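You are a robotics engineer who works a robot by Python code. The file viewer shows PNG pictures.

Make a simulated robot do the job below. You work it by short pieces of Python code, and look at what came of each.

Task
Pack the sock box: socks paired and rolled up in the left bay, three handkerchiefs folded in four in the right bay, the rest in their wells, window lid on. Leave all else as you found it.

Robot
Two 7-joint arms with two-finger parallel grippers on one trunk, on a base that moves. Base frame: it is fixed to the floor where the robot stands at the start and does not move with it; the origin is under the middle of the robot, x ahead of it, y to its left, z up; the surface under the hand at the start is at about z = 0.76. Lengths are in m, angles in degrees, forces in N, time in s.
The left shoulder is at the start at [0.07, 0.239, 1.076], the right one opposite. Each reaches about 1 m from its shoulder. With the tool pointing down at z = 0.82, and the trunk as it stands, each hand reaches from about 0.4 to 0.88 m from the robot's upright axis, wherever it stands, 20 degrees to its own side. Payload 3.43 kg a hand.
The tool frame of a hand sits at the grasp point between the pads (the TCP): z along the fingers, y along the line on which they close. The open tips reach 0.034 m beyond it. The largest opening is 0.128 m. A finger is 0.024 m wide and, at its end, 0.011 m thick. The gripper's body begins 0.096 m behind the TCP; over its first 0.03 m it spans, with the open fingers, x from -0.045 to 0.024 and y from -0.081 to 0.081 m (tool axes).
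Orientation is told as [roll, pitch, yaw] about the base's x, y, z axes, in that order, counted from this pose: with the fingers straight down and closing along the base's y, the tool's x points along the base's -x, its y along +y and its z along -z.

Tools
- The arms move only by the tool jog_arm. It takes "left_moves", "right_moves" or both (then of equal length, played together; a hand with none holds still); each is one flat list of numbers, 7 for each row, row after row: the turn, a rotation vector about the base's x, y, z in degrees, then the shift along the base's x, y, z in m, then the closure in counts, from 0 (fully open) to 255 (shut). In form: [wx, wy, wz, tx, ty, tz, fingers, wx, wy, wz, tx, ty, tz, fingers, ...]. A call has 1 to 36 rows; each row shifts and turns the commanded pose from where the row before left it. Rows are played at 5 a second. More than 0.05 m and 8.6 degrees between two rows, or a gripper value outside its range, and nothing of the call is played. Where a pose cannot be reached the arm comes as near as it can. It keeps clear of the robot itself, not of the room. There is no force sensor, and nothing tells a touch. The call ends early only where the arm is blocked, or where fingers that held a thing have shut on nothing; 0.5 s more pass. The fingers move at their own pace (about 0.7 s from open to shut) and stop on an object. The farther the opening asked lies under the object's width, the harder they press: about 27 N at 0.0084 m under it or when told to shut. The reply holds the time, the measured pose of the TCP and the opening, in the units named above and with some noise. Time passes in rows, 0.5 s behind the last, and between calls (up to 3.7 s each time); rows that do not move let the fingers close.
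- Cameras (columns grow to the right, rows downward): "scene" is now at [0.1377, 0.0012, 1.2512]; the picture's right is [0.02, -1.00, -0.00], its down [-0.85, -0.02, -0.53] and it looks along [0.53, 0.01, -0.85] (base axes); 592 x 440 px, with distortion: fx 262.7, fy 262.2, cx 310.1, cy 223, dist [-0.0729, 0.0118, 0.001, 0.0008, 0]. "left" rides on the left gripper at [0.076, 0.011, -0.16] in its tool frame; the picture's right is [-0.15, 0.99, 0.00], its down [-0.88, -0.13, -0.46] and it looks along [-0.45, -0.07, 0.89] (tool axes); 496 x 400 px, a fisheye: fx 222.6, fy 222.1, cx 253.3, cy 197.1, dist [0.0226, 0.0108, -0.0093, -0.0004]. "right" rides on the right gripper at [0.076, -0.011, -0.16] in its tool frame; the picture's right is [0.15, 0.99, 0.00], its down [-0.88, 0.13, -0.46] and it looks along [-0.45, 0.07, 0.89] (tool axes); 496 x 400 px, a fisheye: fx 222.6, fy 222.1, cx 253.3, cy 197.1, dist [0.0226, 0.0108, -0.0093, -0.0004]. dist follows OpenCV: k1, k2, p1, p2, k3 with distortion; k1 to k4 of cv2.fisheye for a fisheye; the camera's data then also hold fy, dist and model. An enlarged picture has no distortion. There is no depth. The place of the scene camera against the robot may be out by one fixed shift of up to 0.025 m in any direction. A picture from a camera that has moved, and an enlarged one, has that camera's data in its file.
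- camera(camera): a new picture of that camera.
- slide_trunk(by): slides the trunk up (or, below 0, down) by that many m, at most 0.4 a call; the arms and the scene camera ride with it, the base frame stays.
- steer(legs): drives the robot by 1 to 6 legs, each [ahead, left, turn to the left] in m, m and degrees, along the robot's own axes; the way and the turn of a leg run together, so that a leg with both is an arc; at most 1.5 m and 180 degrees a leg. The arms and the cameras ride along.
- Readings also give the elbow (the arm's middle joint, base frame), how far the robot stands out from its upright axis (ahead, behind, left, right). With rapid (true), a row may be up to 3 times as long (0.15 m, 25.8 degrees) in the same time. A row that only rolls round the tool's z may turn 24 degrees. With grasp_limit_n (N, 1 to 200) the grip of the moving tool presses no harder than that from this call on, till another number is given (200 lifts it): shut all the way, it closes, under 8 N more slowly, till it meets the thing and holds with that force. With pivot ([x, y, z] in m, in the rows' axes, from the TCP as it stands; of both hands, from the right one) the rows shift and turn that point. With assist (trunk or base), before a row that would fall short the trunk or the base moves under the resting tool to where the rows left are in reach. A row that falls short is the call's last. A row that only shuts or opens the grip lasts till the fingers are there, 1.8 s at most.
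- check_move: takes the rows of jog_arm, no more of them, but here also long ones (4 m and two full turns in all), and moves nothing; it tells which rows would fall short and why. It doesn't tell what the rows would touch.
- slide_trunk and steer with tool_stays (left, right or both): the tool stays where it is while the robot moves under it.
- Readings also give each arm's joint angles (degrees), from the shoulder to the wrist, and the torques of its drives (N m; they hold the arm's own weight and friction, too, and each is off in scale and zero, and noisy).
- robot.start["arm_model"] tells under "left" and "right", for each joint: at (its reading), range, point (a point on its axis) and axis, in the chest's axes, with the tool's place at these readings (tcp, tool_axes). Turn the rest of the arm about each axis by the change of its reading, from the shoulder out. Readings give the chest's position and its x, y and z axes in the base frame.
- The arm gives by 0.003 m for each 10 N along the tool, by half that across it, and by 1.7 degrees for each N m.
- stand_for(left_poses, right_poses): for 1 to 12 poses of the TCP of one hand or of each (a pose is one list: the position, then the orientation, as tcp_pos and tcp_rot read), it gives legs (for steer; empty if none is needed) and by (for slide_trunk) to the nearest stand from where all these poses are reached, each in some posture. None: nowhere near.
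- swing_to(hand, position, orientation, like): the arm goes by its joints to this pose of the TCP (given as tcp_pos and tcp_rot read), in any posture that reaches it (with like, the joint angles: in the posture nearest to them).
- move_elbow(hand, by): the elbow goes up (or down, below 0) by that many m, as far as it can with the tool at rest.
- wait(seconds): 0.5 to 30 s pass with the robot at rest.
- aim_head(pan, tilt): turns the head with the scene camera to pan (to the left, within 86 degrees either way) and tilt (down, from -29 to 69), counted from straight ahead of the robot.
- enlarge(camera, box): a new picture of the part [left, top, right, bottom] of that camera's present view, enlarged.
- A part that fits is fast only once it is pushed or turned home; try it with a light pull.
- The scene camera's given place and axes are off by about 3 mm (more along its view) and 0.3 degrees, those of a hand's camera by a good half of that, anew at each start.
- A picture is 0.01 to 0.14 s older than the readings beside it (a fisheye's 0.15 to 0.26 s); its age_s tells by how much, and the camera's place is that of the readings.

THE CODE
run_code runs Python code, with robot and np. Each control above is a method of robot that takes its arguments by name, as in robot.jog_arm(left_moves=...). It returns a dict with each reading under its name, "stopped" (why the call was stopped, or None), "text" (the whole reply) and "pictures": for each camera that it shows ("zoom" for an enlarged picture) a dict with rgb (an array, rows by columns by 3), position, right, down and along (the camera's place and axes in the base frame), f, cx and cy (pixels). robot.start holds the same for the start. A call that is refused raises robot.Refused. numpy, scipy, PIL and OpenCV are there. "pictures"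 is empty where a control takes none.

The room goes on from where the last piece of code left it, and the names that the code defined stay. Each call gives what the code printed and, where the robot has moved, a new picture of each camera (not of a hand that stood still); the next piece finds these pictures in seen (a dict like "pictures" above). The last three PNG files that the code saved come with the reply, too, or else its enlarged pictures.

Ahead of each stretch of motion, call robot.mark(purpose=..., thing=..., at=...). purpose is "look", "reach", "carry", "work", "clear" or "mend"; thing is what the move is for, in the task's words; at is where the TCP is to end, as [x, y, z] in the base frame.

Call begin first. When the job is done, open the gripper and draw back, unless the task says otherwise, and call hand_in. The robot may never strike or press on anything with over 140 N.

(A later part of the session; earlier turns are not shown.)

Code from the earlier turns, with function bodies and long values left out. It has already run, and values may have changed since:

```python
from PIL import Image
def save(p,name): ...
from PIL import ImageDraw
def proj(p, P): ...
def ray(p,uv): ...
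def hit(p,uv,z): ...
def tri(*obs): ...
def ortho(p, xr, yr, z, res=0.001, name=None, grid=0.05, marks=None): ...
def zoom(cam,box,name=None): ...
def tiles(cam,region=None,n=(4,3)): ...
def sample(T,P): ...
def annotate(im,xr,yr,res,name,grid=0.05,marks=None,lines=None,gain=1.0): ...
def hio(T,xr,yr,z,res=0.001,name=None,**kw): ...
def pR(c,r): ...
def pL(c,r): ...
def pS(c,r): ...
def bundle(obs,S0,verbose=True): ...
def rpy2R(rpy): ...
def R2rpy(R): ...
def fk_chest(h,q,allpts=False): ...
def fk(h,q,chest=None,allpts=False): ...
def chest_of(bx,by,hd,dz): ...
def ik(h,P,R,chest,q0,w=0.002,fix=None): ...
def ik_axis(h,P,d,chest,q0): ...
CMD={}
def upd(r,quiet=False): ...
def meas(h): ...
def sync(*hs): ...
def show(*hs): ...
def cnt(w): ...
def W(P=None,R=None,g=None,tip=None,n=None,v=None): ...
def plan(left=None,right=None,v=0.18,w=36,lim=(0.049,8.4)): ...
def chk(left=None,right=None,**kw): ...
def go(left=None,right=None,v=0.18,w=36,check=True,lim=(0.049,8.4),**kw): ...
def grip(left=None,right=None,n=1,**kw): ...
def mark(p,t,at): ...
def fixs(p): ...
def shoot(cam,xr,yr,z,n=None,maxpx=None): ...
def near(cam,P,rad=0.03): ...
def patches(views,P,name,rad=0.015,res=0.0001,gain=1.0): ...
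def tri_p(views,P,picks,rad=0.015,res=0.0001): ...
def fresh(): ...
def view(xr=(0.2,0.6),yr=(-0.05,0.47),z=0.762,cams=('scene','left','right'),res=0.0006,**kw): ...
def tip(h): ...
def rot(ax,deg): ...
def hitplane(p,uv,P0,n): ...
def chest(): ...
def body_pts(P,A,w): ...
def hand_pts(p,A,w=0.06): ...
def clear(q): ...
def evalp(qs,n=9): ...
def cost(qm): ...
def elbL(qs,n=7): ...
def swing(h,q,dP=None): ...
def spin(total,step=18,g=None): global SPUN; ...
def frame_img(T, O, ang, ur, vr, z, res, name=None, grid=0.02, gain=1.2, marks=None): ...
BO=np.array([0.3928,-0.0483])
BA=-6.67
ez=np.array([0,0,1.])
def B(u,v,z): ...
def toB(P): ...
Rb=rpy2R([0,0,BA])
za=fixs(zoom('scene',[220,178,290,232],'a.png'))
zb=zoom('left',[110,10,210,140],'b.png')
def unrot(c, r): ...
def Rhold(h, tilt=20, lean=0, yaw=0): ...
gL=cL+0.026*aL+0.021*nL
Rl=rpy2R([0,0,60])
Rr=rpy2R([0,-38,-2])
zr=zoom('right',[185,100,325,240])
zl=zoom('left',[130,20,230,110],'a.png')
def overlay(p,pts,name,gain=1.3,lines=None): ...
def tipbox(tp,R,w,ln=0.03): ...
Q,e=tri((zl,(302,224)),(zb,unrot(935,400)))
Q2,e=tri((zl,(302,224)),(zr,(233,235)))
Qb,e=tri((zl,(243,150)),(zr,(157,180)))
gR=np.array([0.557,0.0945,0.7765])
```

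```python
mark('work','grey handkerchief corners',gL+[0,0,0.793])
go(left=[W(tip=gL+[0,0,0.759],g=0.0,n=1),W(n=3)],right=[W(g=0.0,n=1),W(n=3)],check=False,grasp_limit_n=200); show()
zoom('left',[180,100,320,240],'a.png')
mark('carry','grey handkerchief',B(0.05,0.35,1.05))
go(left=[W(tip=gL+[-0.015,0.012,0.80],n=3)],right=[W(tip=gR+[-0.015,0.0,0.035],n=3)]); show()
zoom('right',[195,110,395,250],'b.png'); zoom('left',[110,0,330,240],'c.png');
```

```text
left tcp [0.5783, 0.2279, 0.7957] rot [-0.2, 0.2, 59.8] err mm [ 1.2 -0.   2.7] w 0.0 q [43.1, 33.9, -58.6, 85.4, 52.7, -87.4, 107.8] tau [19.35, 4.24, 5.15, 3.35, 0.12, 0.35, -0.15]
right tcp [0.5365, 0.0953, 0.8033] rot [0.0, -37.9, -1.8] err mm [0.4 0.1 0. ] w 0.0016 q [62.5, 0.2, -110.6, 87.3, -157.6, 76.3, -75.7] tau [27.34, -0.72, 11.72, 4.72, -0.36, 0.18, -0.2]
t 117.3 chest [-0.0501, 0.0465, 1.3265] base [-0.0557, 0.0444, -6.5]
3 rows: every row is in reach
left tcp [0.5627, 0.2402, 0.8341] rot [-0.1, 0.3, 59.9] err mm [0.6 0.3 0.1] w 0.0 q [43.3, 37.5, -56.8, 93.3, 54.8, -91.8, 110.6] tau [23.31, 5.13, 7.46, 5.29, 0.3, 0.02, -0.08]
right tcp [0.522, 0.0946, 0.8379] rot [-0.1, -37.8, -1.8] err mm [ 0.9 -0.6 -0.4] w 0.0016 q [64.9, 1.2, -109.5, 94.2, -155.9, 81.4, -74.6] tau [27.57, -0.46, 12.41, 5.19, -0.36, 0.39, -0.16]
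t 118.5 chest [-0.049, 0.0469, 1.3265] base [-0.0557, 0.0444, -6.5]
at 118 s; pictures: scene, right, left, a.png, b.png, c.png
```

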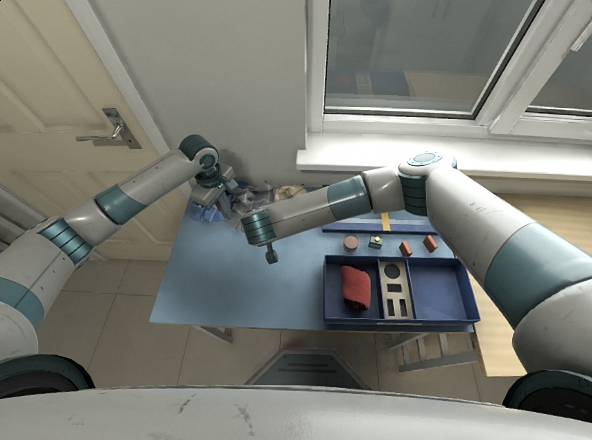

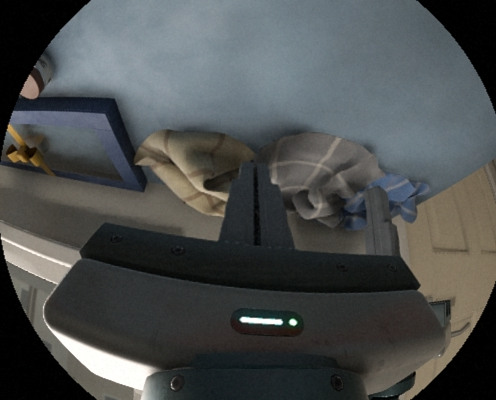

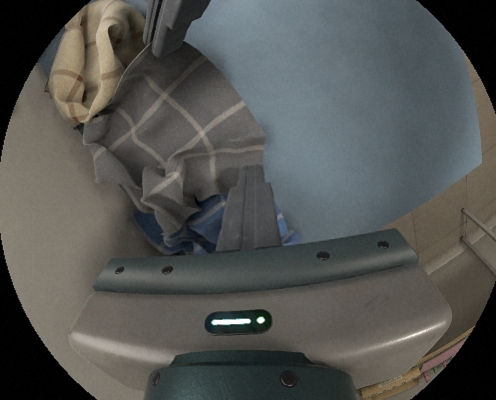

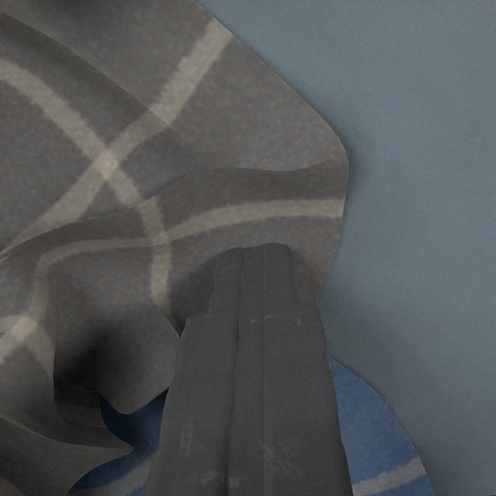

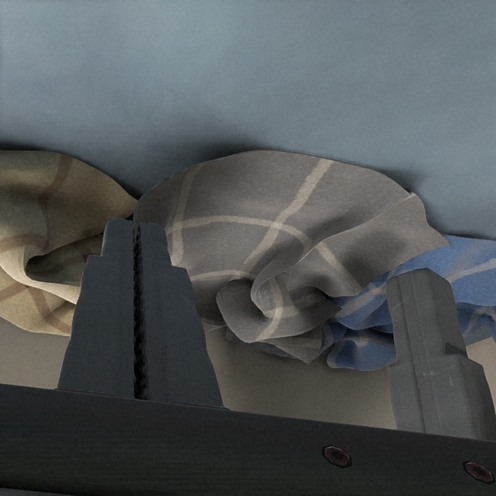

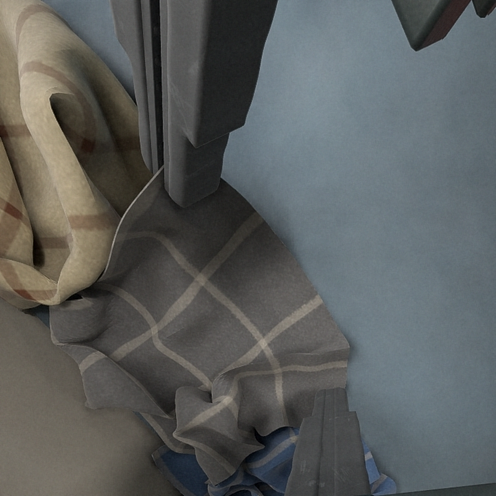

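```python
mark('mend','grey handkerchief (left corner missed)',[0.40,0.08,0.85])
go(right=[W(tip=[0.48,0.092,0.825],R=rot(ez,-30)@rpy2R([0,-25,0])),W(tip=[0.395,0.08,0.815],R=Rhold('right',10,0,20))],
   left=[W(tip=[0.555,0.243,0.825],g=0.042),W(tip=[0.545,0.245,0.83])],v=0.12); show()
zoom('scene',[205,165,325,270],'a.png'); zoom('left',[110,20,350,260],'b.png'); zoom('right',[130,0,380,240],'c.png');
```

```text
14 rows: every row is in reach
left tcp [0.5458, 0.2449, 0.864] rot [0.1, 0.1, 59.9] err mm [ 0.8 -0.1  0. ] w 0.042 q [44.1, 40.1, -56.6, 99.4, 57.0, -94.9, 113.8] tau [22.41, 5.22, 7.83, 5.01, 0.25, 0.11, -0.1]
right tcp [0.3973, 0.0739, 0.8482] rot [0.0, 9.9, -76.6] err mm [ 0.9 -0.4 -0.3] w 0.0016 q [47.3, 10.9, -77.1, 102.4, -126.4, 91.5, -26.8] tau [24.66, -0.63, 11.16, 7.27, 0.24, -0.17, -0.21]
t 121.8 chest [-0.0496, 0.0464, 1.3264] base [-0.0557, 0.0444, -6.5]
at 122 s; pictures: scene, right, left, a.png, b.png, c.png
```

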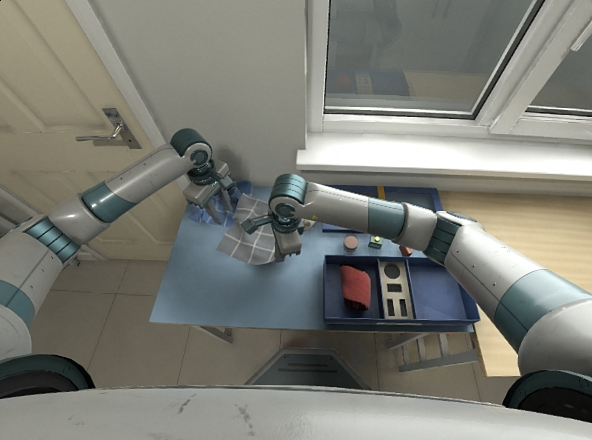

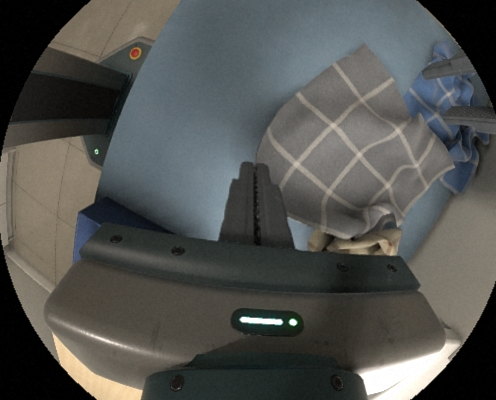

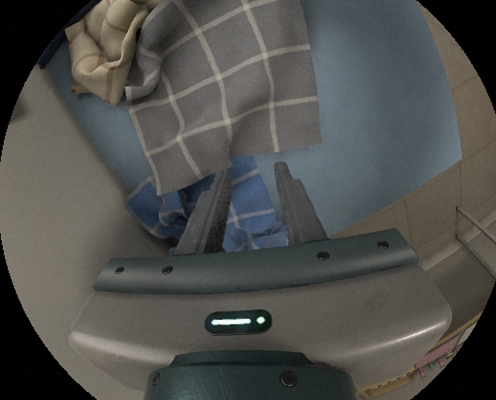

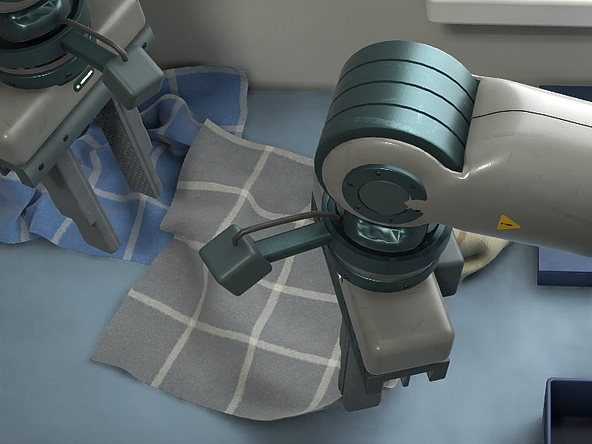

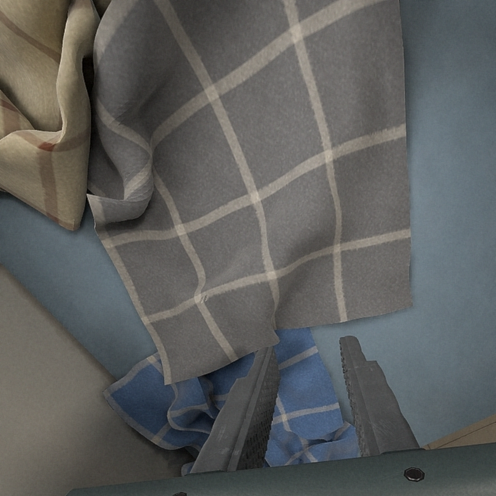

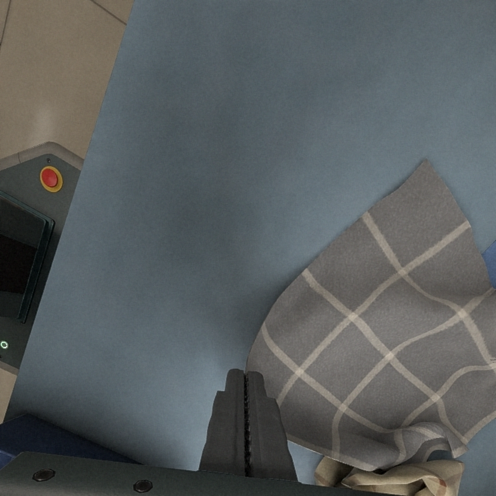

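```python
V=view(xr=(0.36,0.74),yr=(-0.05,0.36),z=0.76,res=0.0005,grid=0.02,gain=1.3)
```

```text
at 122 s; pictures: a.png, b.png, c.png
```

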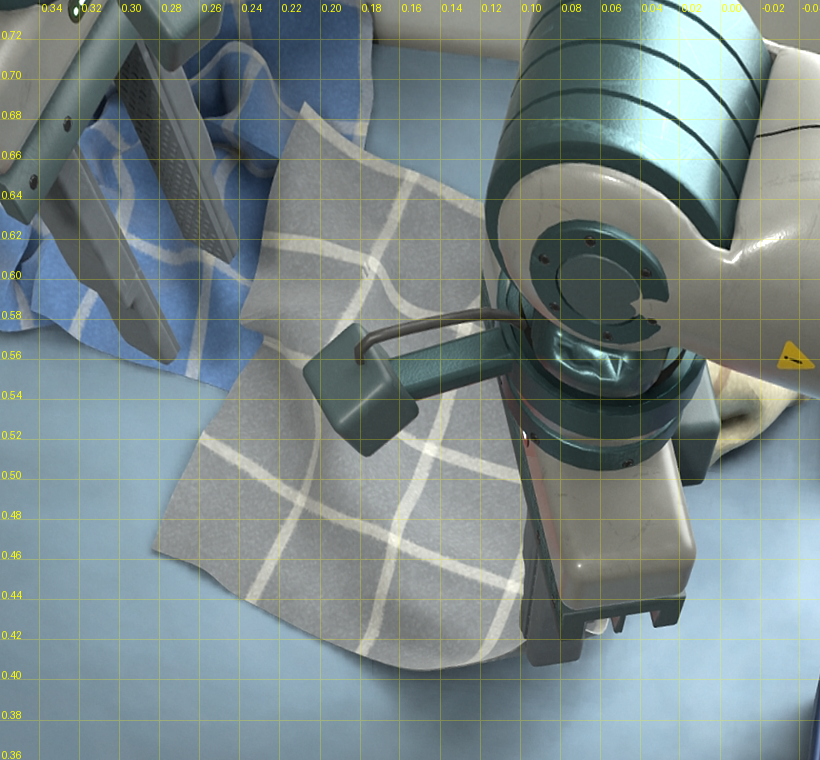

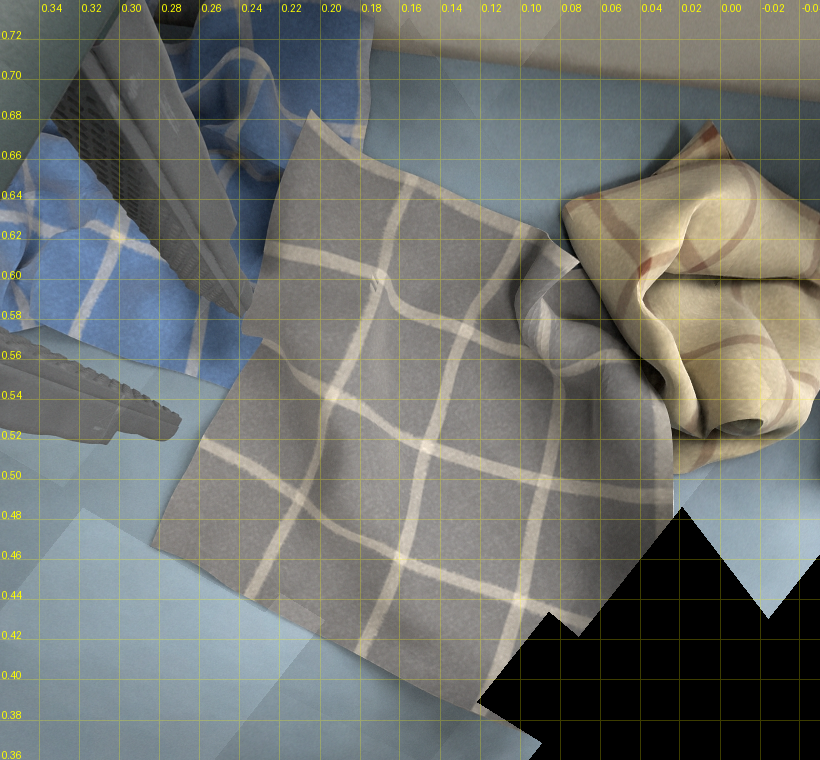

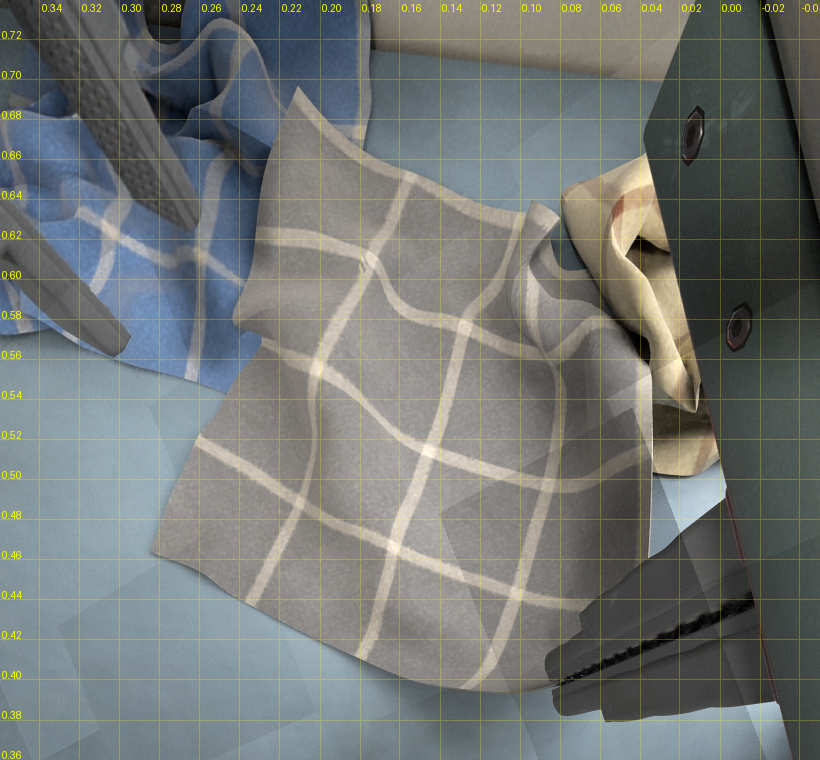

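```python
cL=np.array([0.466,0.2845,0]); aL=np.array([-0.49,-0.872,0]); nL=np.array([0.872,-0.49,0])
gL=cL+0.018*aL+0.026*nL
mark('mend','grey handkerchief (left corner)',gL+[0,0,0.791])
go(left=[W(tip=gL+[0.008,-0.004,0.785],g=0.036,n=3),W(tip=gL+[0,0,0.757],n=3)]); show('left')
zoom('left',[190,110,310,230],'a.png')
grip(left=0); show('left')
zoom('left',[190,110,310,230],'b.png'); zoom('right',[330,20,410,100],'c.png');
```

```text
6 rows: every row is in reach
left tcp [0.4814, 0.2558, 0.7952] rot [-0.2, 0.1, 59.8] err mm [ 1.5 -0.3  4.2] w 0.0348 q [34.3, 43.0, -58.1, 104.2, 50.8, -88.3, 116.6] tau [13.89, 6.4, 4.42, 3.84, 0.28, 0.04, -0.14]
t 123.6 chest [-0.0507, 0.0463, 1.3266] base [-0.0557, 0.0444, -6.5]
left tcp [0.4808, 0.256, 0.7952] rot [-0.3, 0.0, 59.8] err mm [ 0.9 -0.1  4.2] w 0.0018 q [34.2, 43.1, -58.0, 104.5, 50.5, -88.2, 116.7] tau [14.6, 6.82, 3.5, 3.33, 0.39, 0.18, -0.15]
t 128.8 chest [-0.0508, 0.0464, 1.3264] base [-0.0557, 0.0444, -6.5]
at 129 s; pictures: scene, left, a.png, b.png, c.png
```

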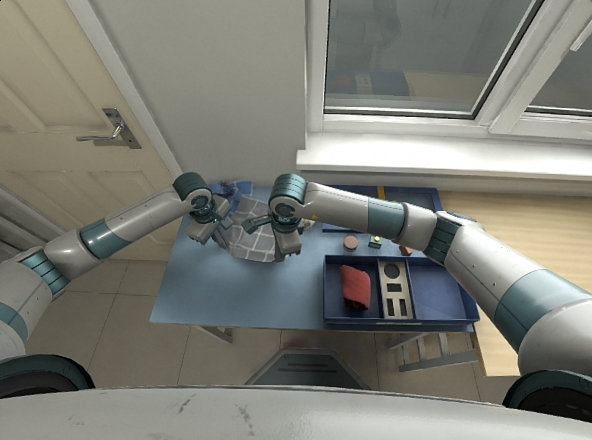

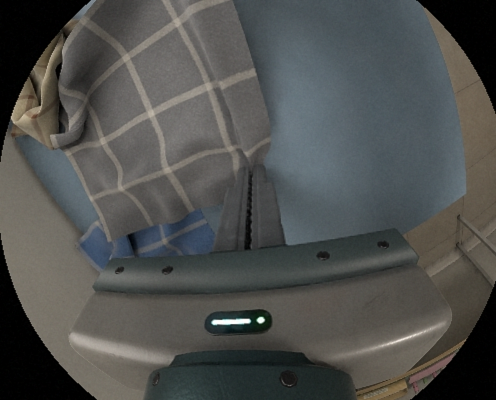

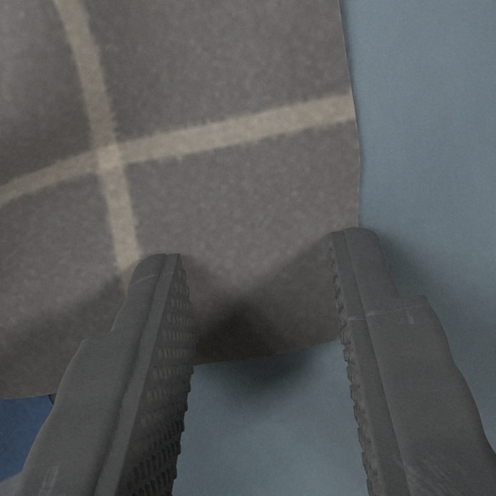

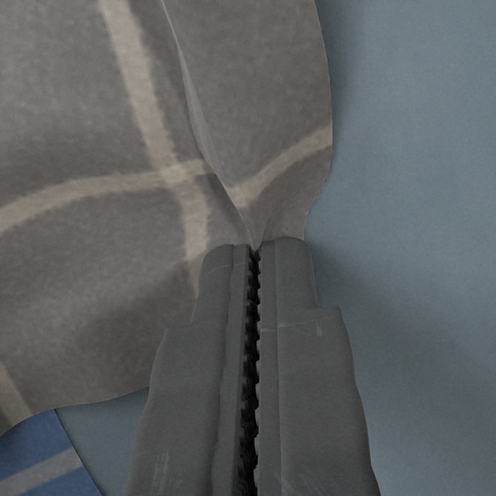

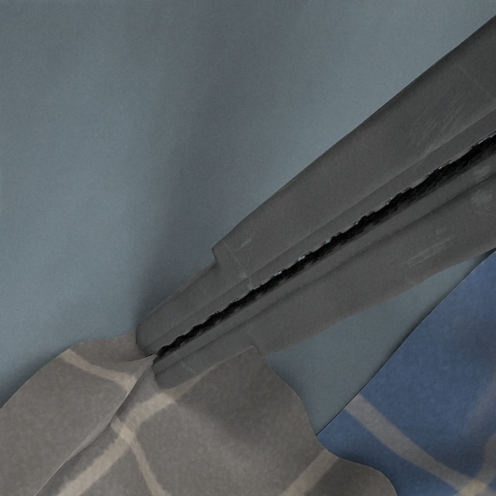

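```python
ZT=0.7595
RL=Rhold('left',5); RR=Rhold('right',33)
mark('carry','grey handkerchief',B(-0.08,0.34,1.03))
print(toB(tip('left')),toB(tip('right')))
go(left=[W(tip=B(0.03,0.325,0.86),R=Rhold('left',3,0,-10)),W(tip=B(-0.075,0.342,1.00),R=RL)],
   right=[W(tip=B(-0.015,0.120,0.89),R=Rhold('right',22,0,8)),W(tip=B(-0.075,0.130,1.028),R=RR)],v=0.13); show()
zoom('scene',[150,170,350,330],'a.png'); zoom('left',[100,0,400,240],'b.png'); zoom('right',[100,0,400,240],'c.png');
```

```text
[0.051 0.312 0.757] [-0.013  0.128  0.815]
12 rows: every row is in reach
left tcp [0.3586, 0.3028, 1.034] rot [-0.3, 5.1, 83.1] err mm [ 0.2 -0.2  0.1] w 0.0018 q [37.9, 61.4, -38.5, 142.0, 79.8, -104.3, 157.9] tau [14.55, 11.94, 7.02, 1.72, -0.12, -0.82, -0.12]
right tcp [0.3325, 0.0723, 1.0564] rot [-0.3, 33.0, -96.9] err mm [ 1.2  1.2 -0.1] w 0.0016 q [47.2, 16.2, -57.7, 134.9, -117.3, 95.9, 7.1] tau [22.8, 2.22, 9.71, 5.34, 0.2, 0.65, -0.14]
t 131.7 chest [-0.0507, 0.0469, 1.3266] base [-0.0557, 0.0444, -6.5]
at 132 s; pictures: scene, right, left, a.png, b.png, c.png
```

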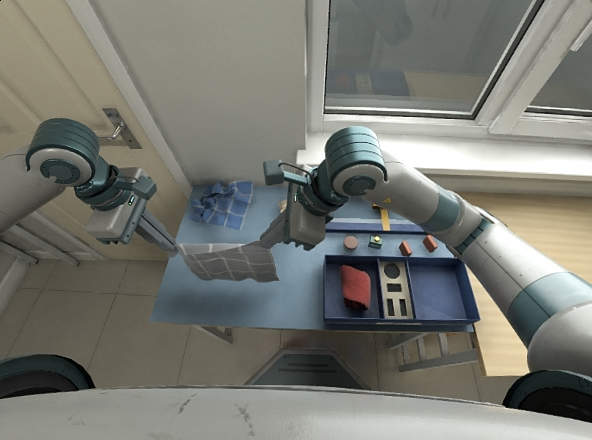

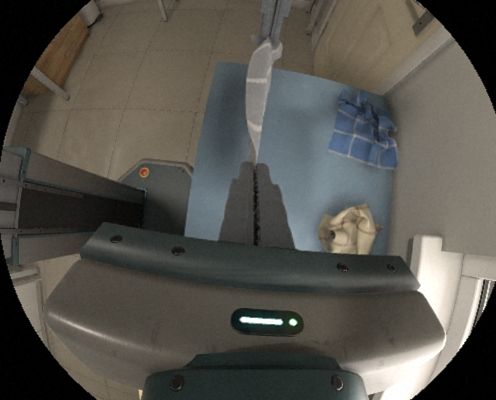

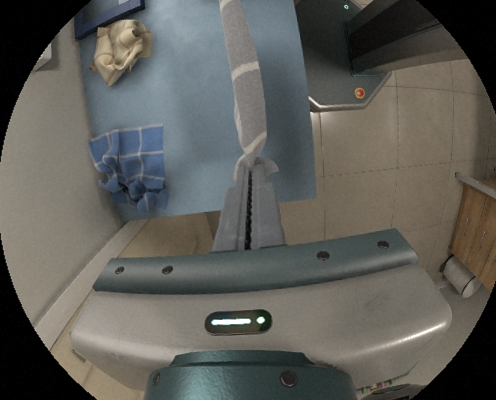

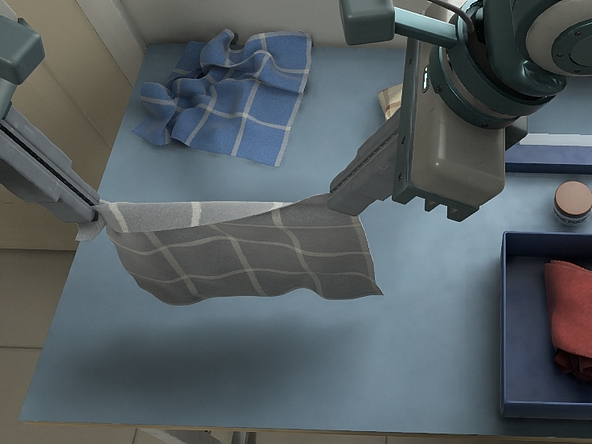

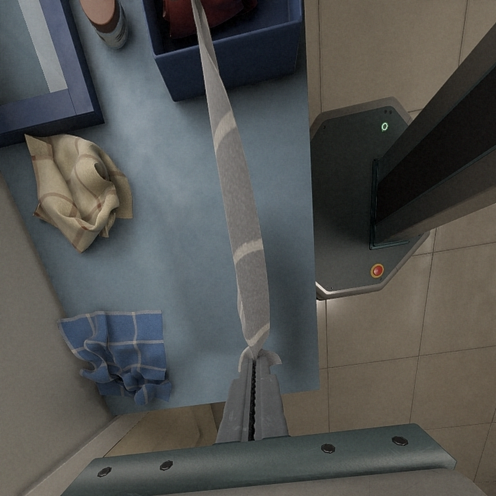

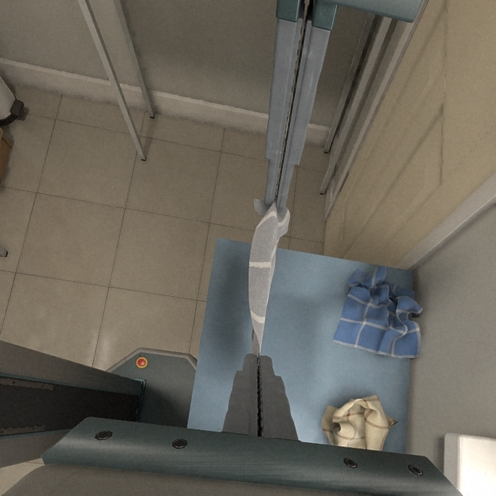

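```python
def both(path,vL,vR,dzL,RL=None,RR=None,duL=0,**kw):
    return go(left=[W(tip=B(u+duL,vL,z+dzL),R=RL) for u,z in path],right=[W(tip=B(u,vR,z),R=RR) for u,z in path],**kw)
mark('work','grey handkerchief (first fold)',B(0.03,0.342,0.86))
both([(-0.112,1.008),(-0.085,0.975),(0.035,0.865)],0.342,0.130,-0.028,v=0.13); show()
def viewB(ur,vr,z=0.762,cams=('scene','left','right'),res=0.0005,grid=0.02,gain=1.3,marks=None,mp=None):
    cs=np.array([B(u,v,z) for u in ur for v in vr]); out={}
    for c,n in zip(cams,'abc'):
        out[c]=shoot(c,(cs[:,0].min(),cs[:,0].max()),(cs[:,1].min(),cs[:,1].max()),z,maxpx=mp or (75 if c=='scene' else 110))
        frame_img(out[c],BO,BA,ur,vr,z,res,n+'.png',grid=grid,gain=gain,marks=marks)
    return out
V=viewB((-0.19,0.09),(0.06,0.42))
```

```text
11 rows: left hand would fall short: row 2 (row 2: joint 4 at its end (1 is at the shoulder); short by 0.021 m and 0.0 degrees; another posture of the arm reaches the last pose; with assist the robot looks for a place from which the rows are in reach)
Traceback (most recent call last):
  File "code63", line 5, in <module>
    both([(-0.112,1.008),(-0.085,0.975),(0.035,0.865)],0.342,0.130,-0.028,v=0.13); show()
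    ~~~~^^^^^^^^^^^^^^^^^^^^^^^^^^^^^^^^^^^^^^^^^^^^^^^^^^^^^^^^^^^^^^^^^^^^^^^^^
  File "code63", line 3, in both
    return go(left=[W(tip=B(u+duL,vL,z+dzL),R=RL) for u,z in path],right=[W(tip=B(u,vR,z),R=RR) for u,z in path],**kw)
  File "code10", line 70, in go
    if check and not chk(left,right,v=v,w=w,lim=lim): raise RuntimeError('not in reach')
                                                      ^^^^^^^^^^^^^^^^^^^^^^^^^^^^^^^^^^
RuntimeError: not in reach
at 132 s; pictures: scene
```

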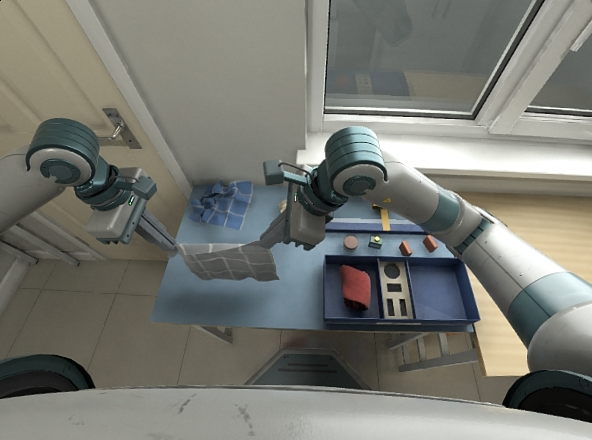

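```python
def both(path,vL,vR,dzL,RL=None,RR=None,duL=0,**kw):
    return go(left=[W(tip=B(u+duL,vL,z+dzL),R=RL) for u,z in path],right=[W(tip=B(u,vR,z),R=RR) for u,z in path],**kw)
def viewB(ur,vr,z=0.762,cams=('scene','left','right'),res=0.0005,grid=0.02,gain=1.3,marks=None,mp=None):
    cs=np.array([B(u,v,z) for u in ur for v in vr]); out={}
    for c,n in zip(cams,'abc'):
        out[c]=shoot(c,(cs[:,0].min(),cs[:,0].max()),(cs[:,1].min(),cs[:,1].max()),z,maxpx=mp or (75 if c=='scene' else 110))
        frame_img(out[c],BO,BA,ur,vr,z,res,n+'.png',grid=grid,gain=gain,marks=marks)
    return out
mark('work','grey handkerchief (first fold)',B(0.05,0.342,0.87))
both([(-0.078,1.003),(-0.055,0.97),(0.055,0.865)],0.342,0.130,-0.028,v=0.13); show()
V=viewB((-0.19,0.09),(0.06,0.42))
```

```text
9 rows: every row is in reach
left tcp [0.4875, 0.2872, 0.8722] rot [0.1, 5.2, 83.2] err mm [ 0.  -0.7  1.3] w 0.0018 q [34.2, 48.9, -48.1, 110.4, 60.6, -92.3, 136.4] tau [18.33, 10.76, 7.52, 3.18, -0.63, -0.44, -0.16]
right tcp [0.4609, 0.0569, 0.8941] rot [-0.4, 33.1, -96.9] err mm [0.5 0.9 0.6] w 0.0016 q [41.0, 19.3, -61.2, 104.1, -120.7, 75.0, -23.2] tau [23.79, 3.07, 10.59, 6.8, -0.01, 0.24, -0.21]
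t 134.9 chest [-0.0497, 0.0465, 1.3268] base [-0.0557, 0.0444, -6.5]
at 135 s; pictures: scene, right, left, a.png, b.png, c.png
```

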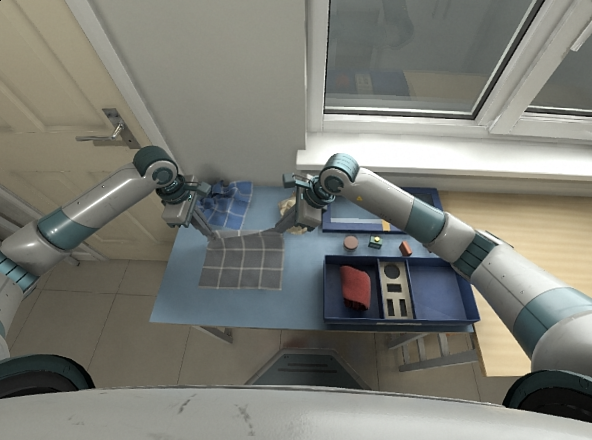

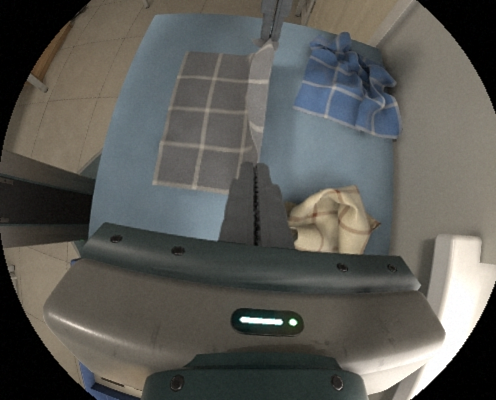

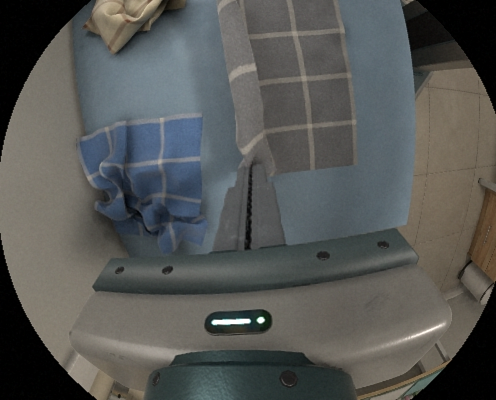

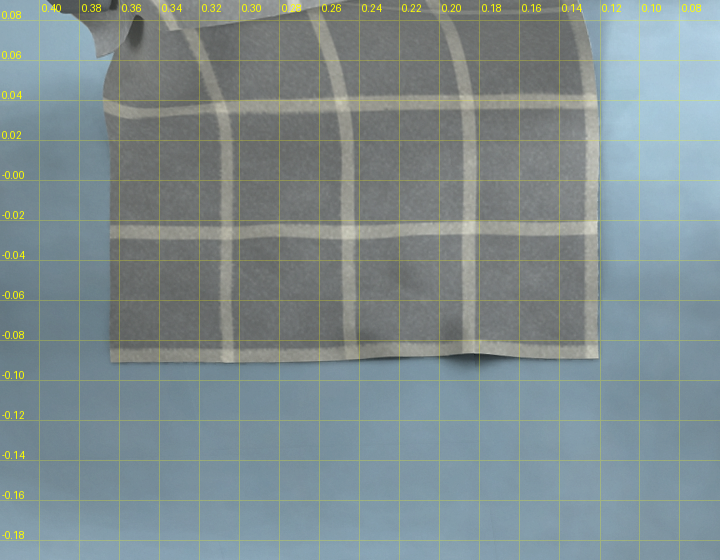

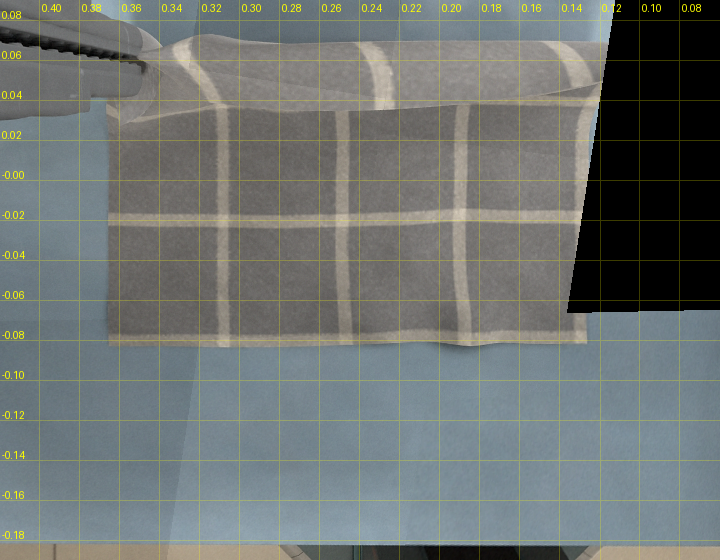

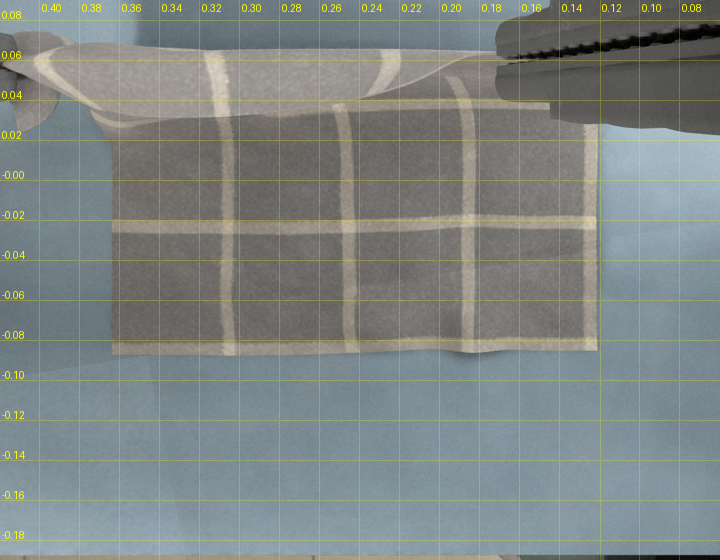

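```python
mark('work','grey handkerchief (first fold)',B(-0.04,0.346,0.80))
go(left=[W(tip=B(0.028,0.344,0.838)),W(tip=B(-0.002,0.345,0.823)),W(tip=B(-0.026,0.346,0.799)),W(tip=B(-0.040,0.346,0.771),R=Rhold('left',0,-8))],
   right=[W(tip=B(0.022,0.131,0.868)),W(tip=B(-0.02,0.132,0.85)),W(tip=B(-0.052,0.133,0.817)),W(tip=B(-0.072,0.133,0.779),R=Rhold('right',30,-12))],v=0.11); show()
V=viewB((-0.13,0.07),(0.08,0.40),res=0.0004)
```

```text
11 rows: every row is in reach
left tcp [0.3889, 0.2989, 0.8064] rot [-8.0, 0.5, 83.3] err mm [ 0.3 -1.7  1.7] w 0.0018 q [18.6, 54.2, -52.5, 124.2, 39.6, -83.4, 147.4] tau [12.45, 12.98, 6.47, 3.93, -0.74, -0.89, -0.06]
right tcp [0.3292, 0.0775, 0.8091] rot [13.8, 29.9, -89.9] err mm [0.5 1.5 1.3] w 0.0016 q [24.3, 21.8, -71.6, 118.4, -153.8, 71.1, -14.5] tau [13.39, 3.66, 6.67, 8.45, -0.07, 0.84, -0.19]
t 137.7 chest [-0.0514, 0.0465, 1.3258] base [-0.0557, 0.0444, -6.5]
at 138 s; pictures: scene, right, left, a.png, b.png, c.png
```

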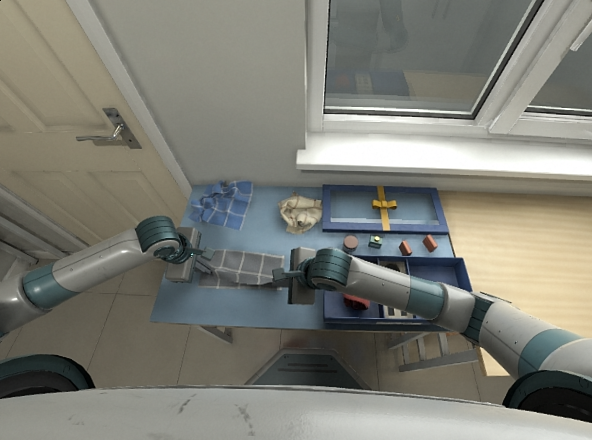

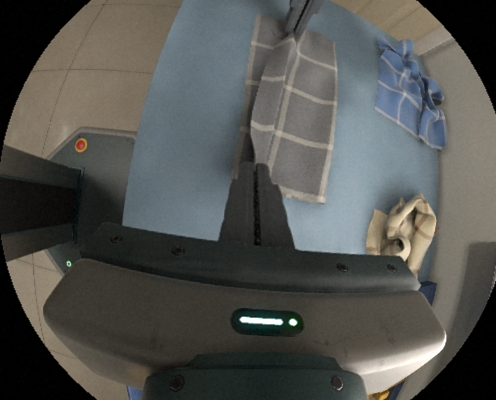

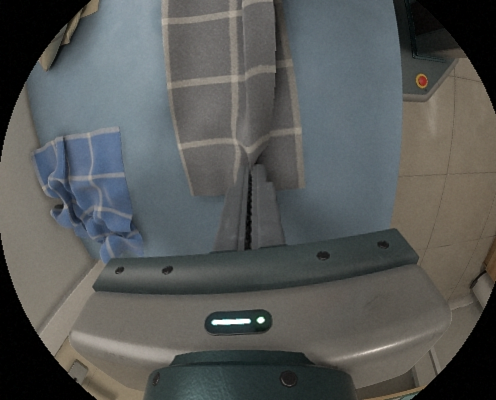

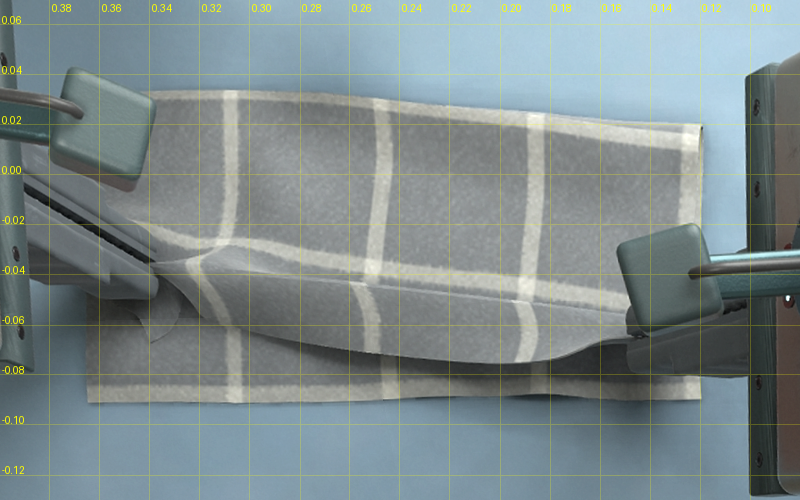

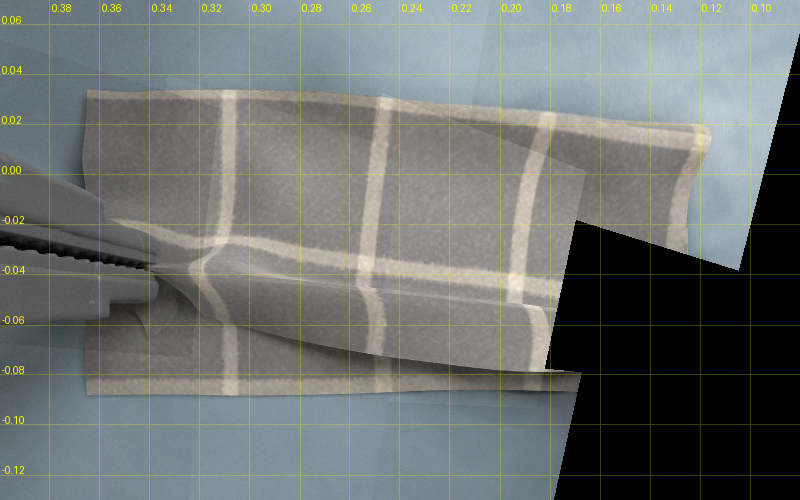

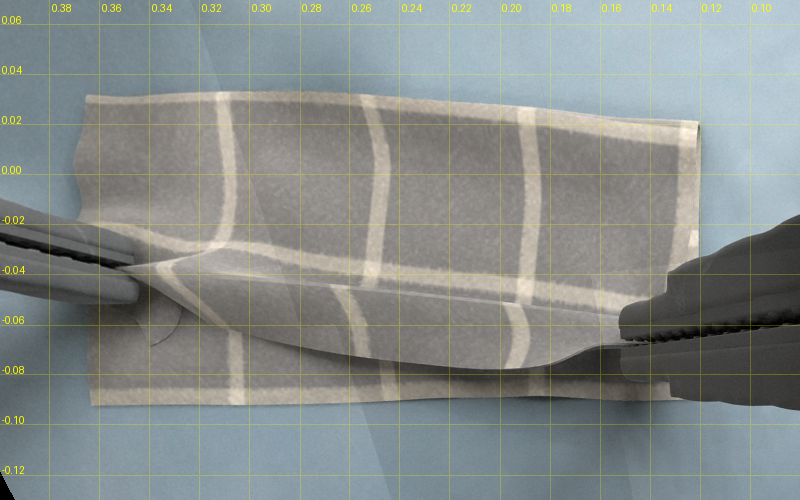

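```python
zr_=CMD['right'][1][:,2]
go(left=[W(tip=B(-0.042,0.346,0.7635),R=Rhold('left',0,0),n=3)],right=[W(tip=B(-0.060,0.133,0.773),n=3)])
mark('clear','grey handkerchief',B(-0.06,0.35,0.86))
go(left=[W(tip=B(-0.060,0.347,0.7635),g=0.038,n=3),W(tip=B(-0.062,0.348,0.78),n=2),W(tip=B(-0.055,0.345,0.83),n=3)],
   right=[W(tip=B(-0.068,0.132,0.775),g=0.028,n=3),W(tip=B(-0.070,0.132,0.775)-0.025*zr_,n=2),W(tip=B(-0.06,0.12,0.84),R=Rhold('right',20,0),n=3)]); show()
V=viewB((-0.13,0.07),(0.08,0.40),res=0.0004)
```

```text
3 rows: every row is in reach
8 rows: every row is in reach
left tcp [0.3785, 0.3006, 0.8645] rot [0.1, 0.2, 83.6] err mm [ 0.3 -0.2  0.5] w 0.0376 q [25.0, 55.0, -50.3, 127.9, 53.3, -94.5, 148.7] tau [13.96, 10.19, 6.22, 5.59, 0.3, 0.12, -0.11]
right tcp [0.3463, 0.0661, 0.8724] rot [0.2, 20.1, -96.8] err mm [ 0.5 -0.2  0.5] w 0.0276 q [34.7, 16.1, -67.2, 118.4, -135.6, 92.6, -8.3] tau [19.84, 0.22, 8.84, 7.84, 0.21, -0.52, -0.17]
t 141.0 chest [-0.0508, 0.0468, 1.3265] base [-0.0557, 0.0444, -6.5]
at 141 s; pictures: scene, right, left, a.png, b.png, c.png
```

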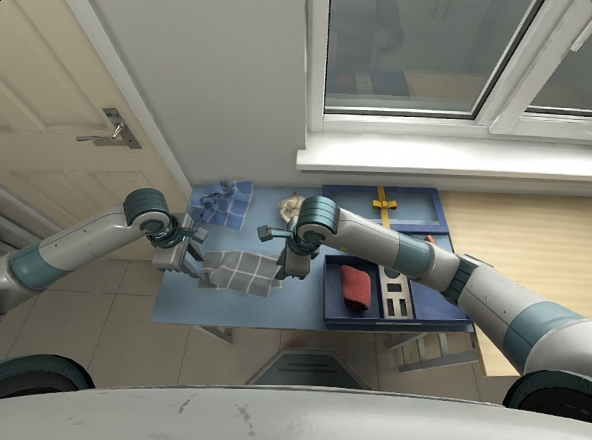

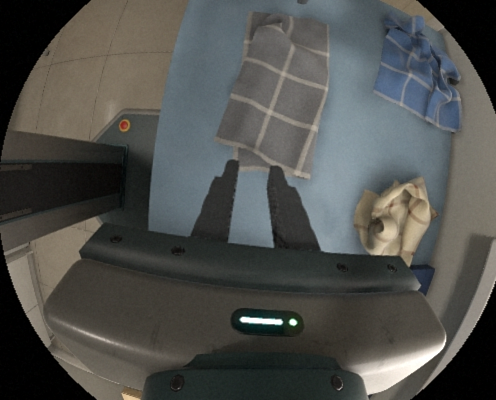

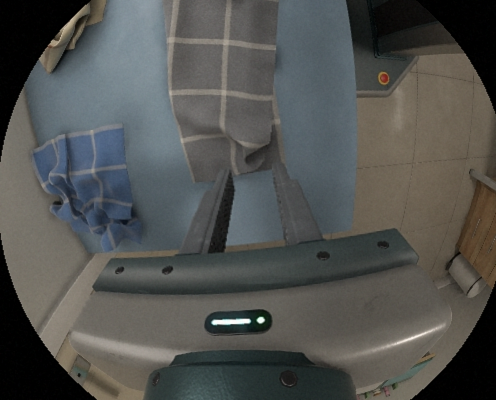

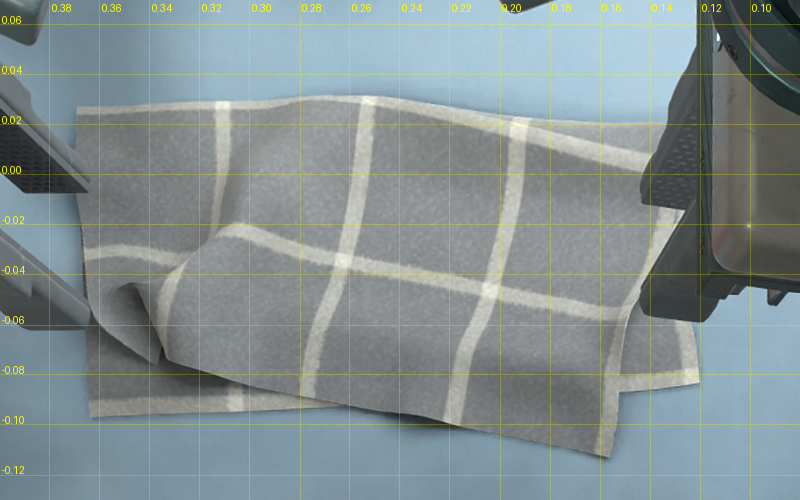

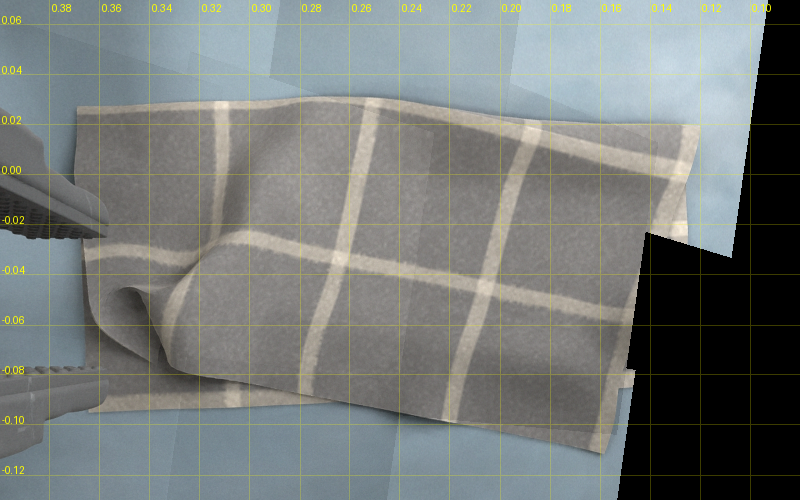

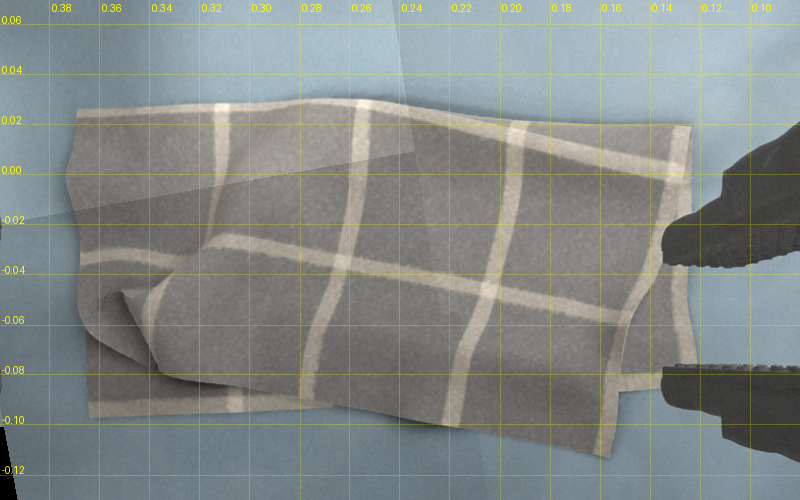

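```python
za=fixs(zoom('scene',[190,255,240,300],'a.png')); zb=zoom('left',[205,110,295,190],'b.png'); zc=zoom('right',[230,5,310,70],'c.png')
```

```text
at 141 s; pictures: a.png, b.png, c.png
```

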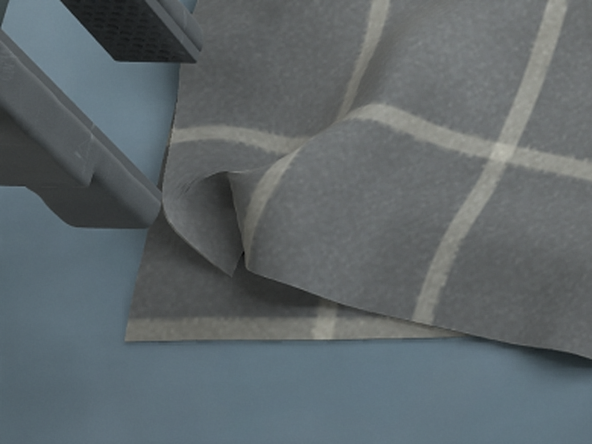

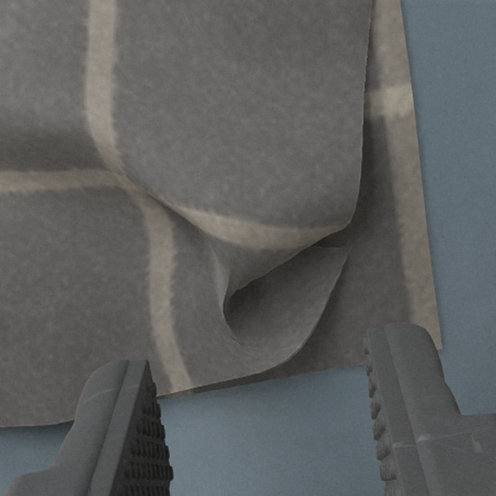

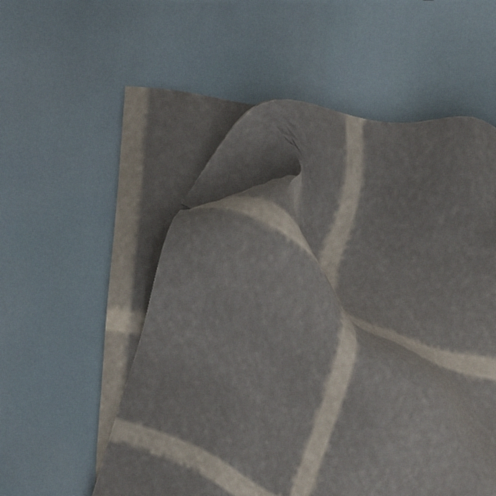

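```python
g=B(-0.1015,0.183,0.7575)
mark('mend','grey handkerchief (top layer skewed)',g+[0,0,0.034])
go(right=[W(tip=g+[0,0,0.03],R=Rb,g=0.036),W(tip=g,n=3)],w=42); show('right')
zoom('right',[195,110,315,230],'a.png')
grip(right=0); show('right')
zoom('right',[195,110,315,230],'b.png'); zoom('left',[200,0,330,130],'c.png');
```

```text
14 rows: every row is in reach
right tcp [0.3133, 0.1459, 0.7948] rot [0.1, -0.1, -6.6] err mm [0.1 0.6 3.3] w 0.0336 q [51.3, -1.7, -98.3, 97.9, -129.5, 89.4, -77.2] tau [18.61, -1.3, 6.87, 4.63, 0.04, -0.24, -0.16]
t 144.6 chest [-0.0512, 0.0473, 1.3264] base [-0.0557, 0.0443, -6.5]
right tcp [0.3133, 0.1462, 0.7949] rot [0.0, -0.2, -6.6] err mm [0.1 0.9 3.4] w 0.0026 q [51.3, -1.7, -98.4, 97.9, -129.5, 89.4, -77.1] tau [19.14, -1.04, 7.73, 4.96, 0.22, 0.36, -0.19]
t 149.8 chest [-0.051, 0.0476, 1.3264] base [-0.0557, 0.0444, -6.5]
at 150 s; pictures: scene, right, a.png, b.png, c.png
```

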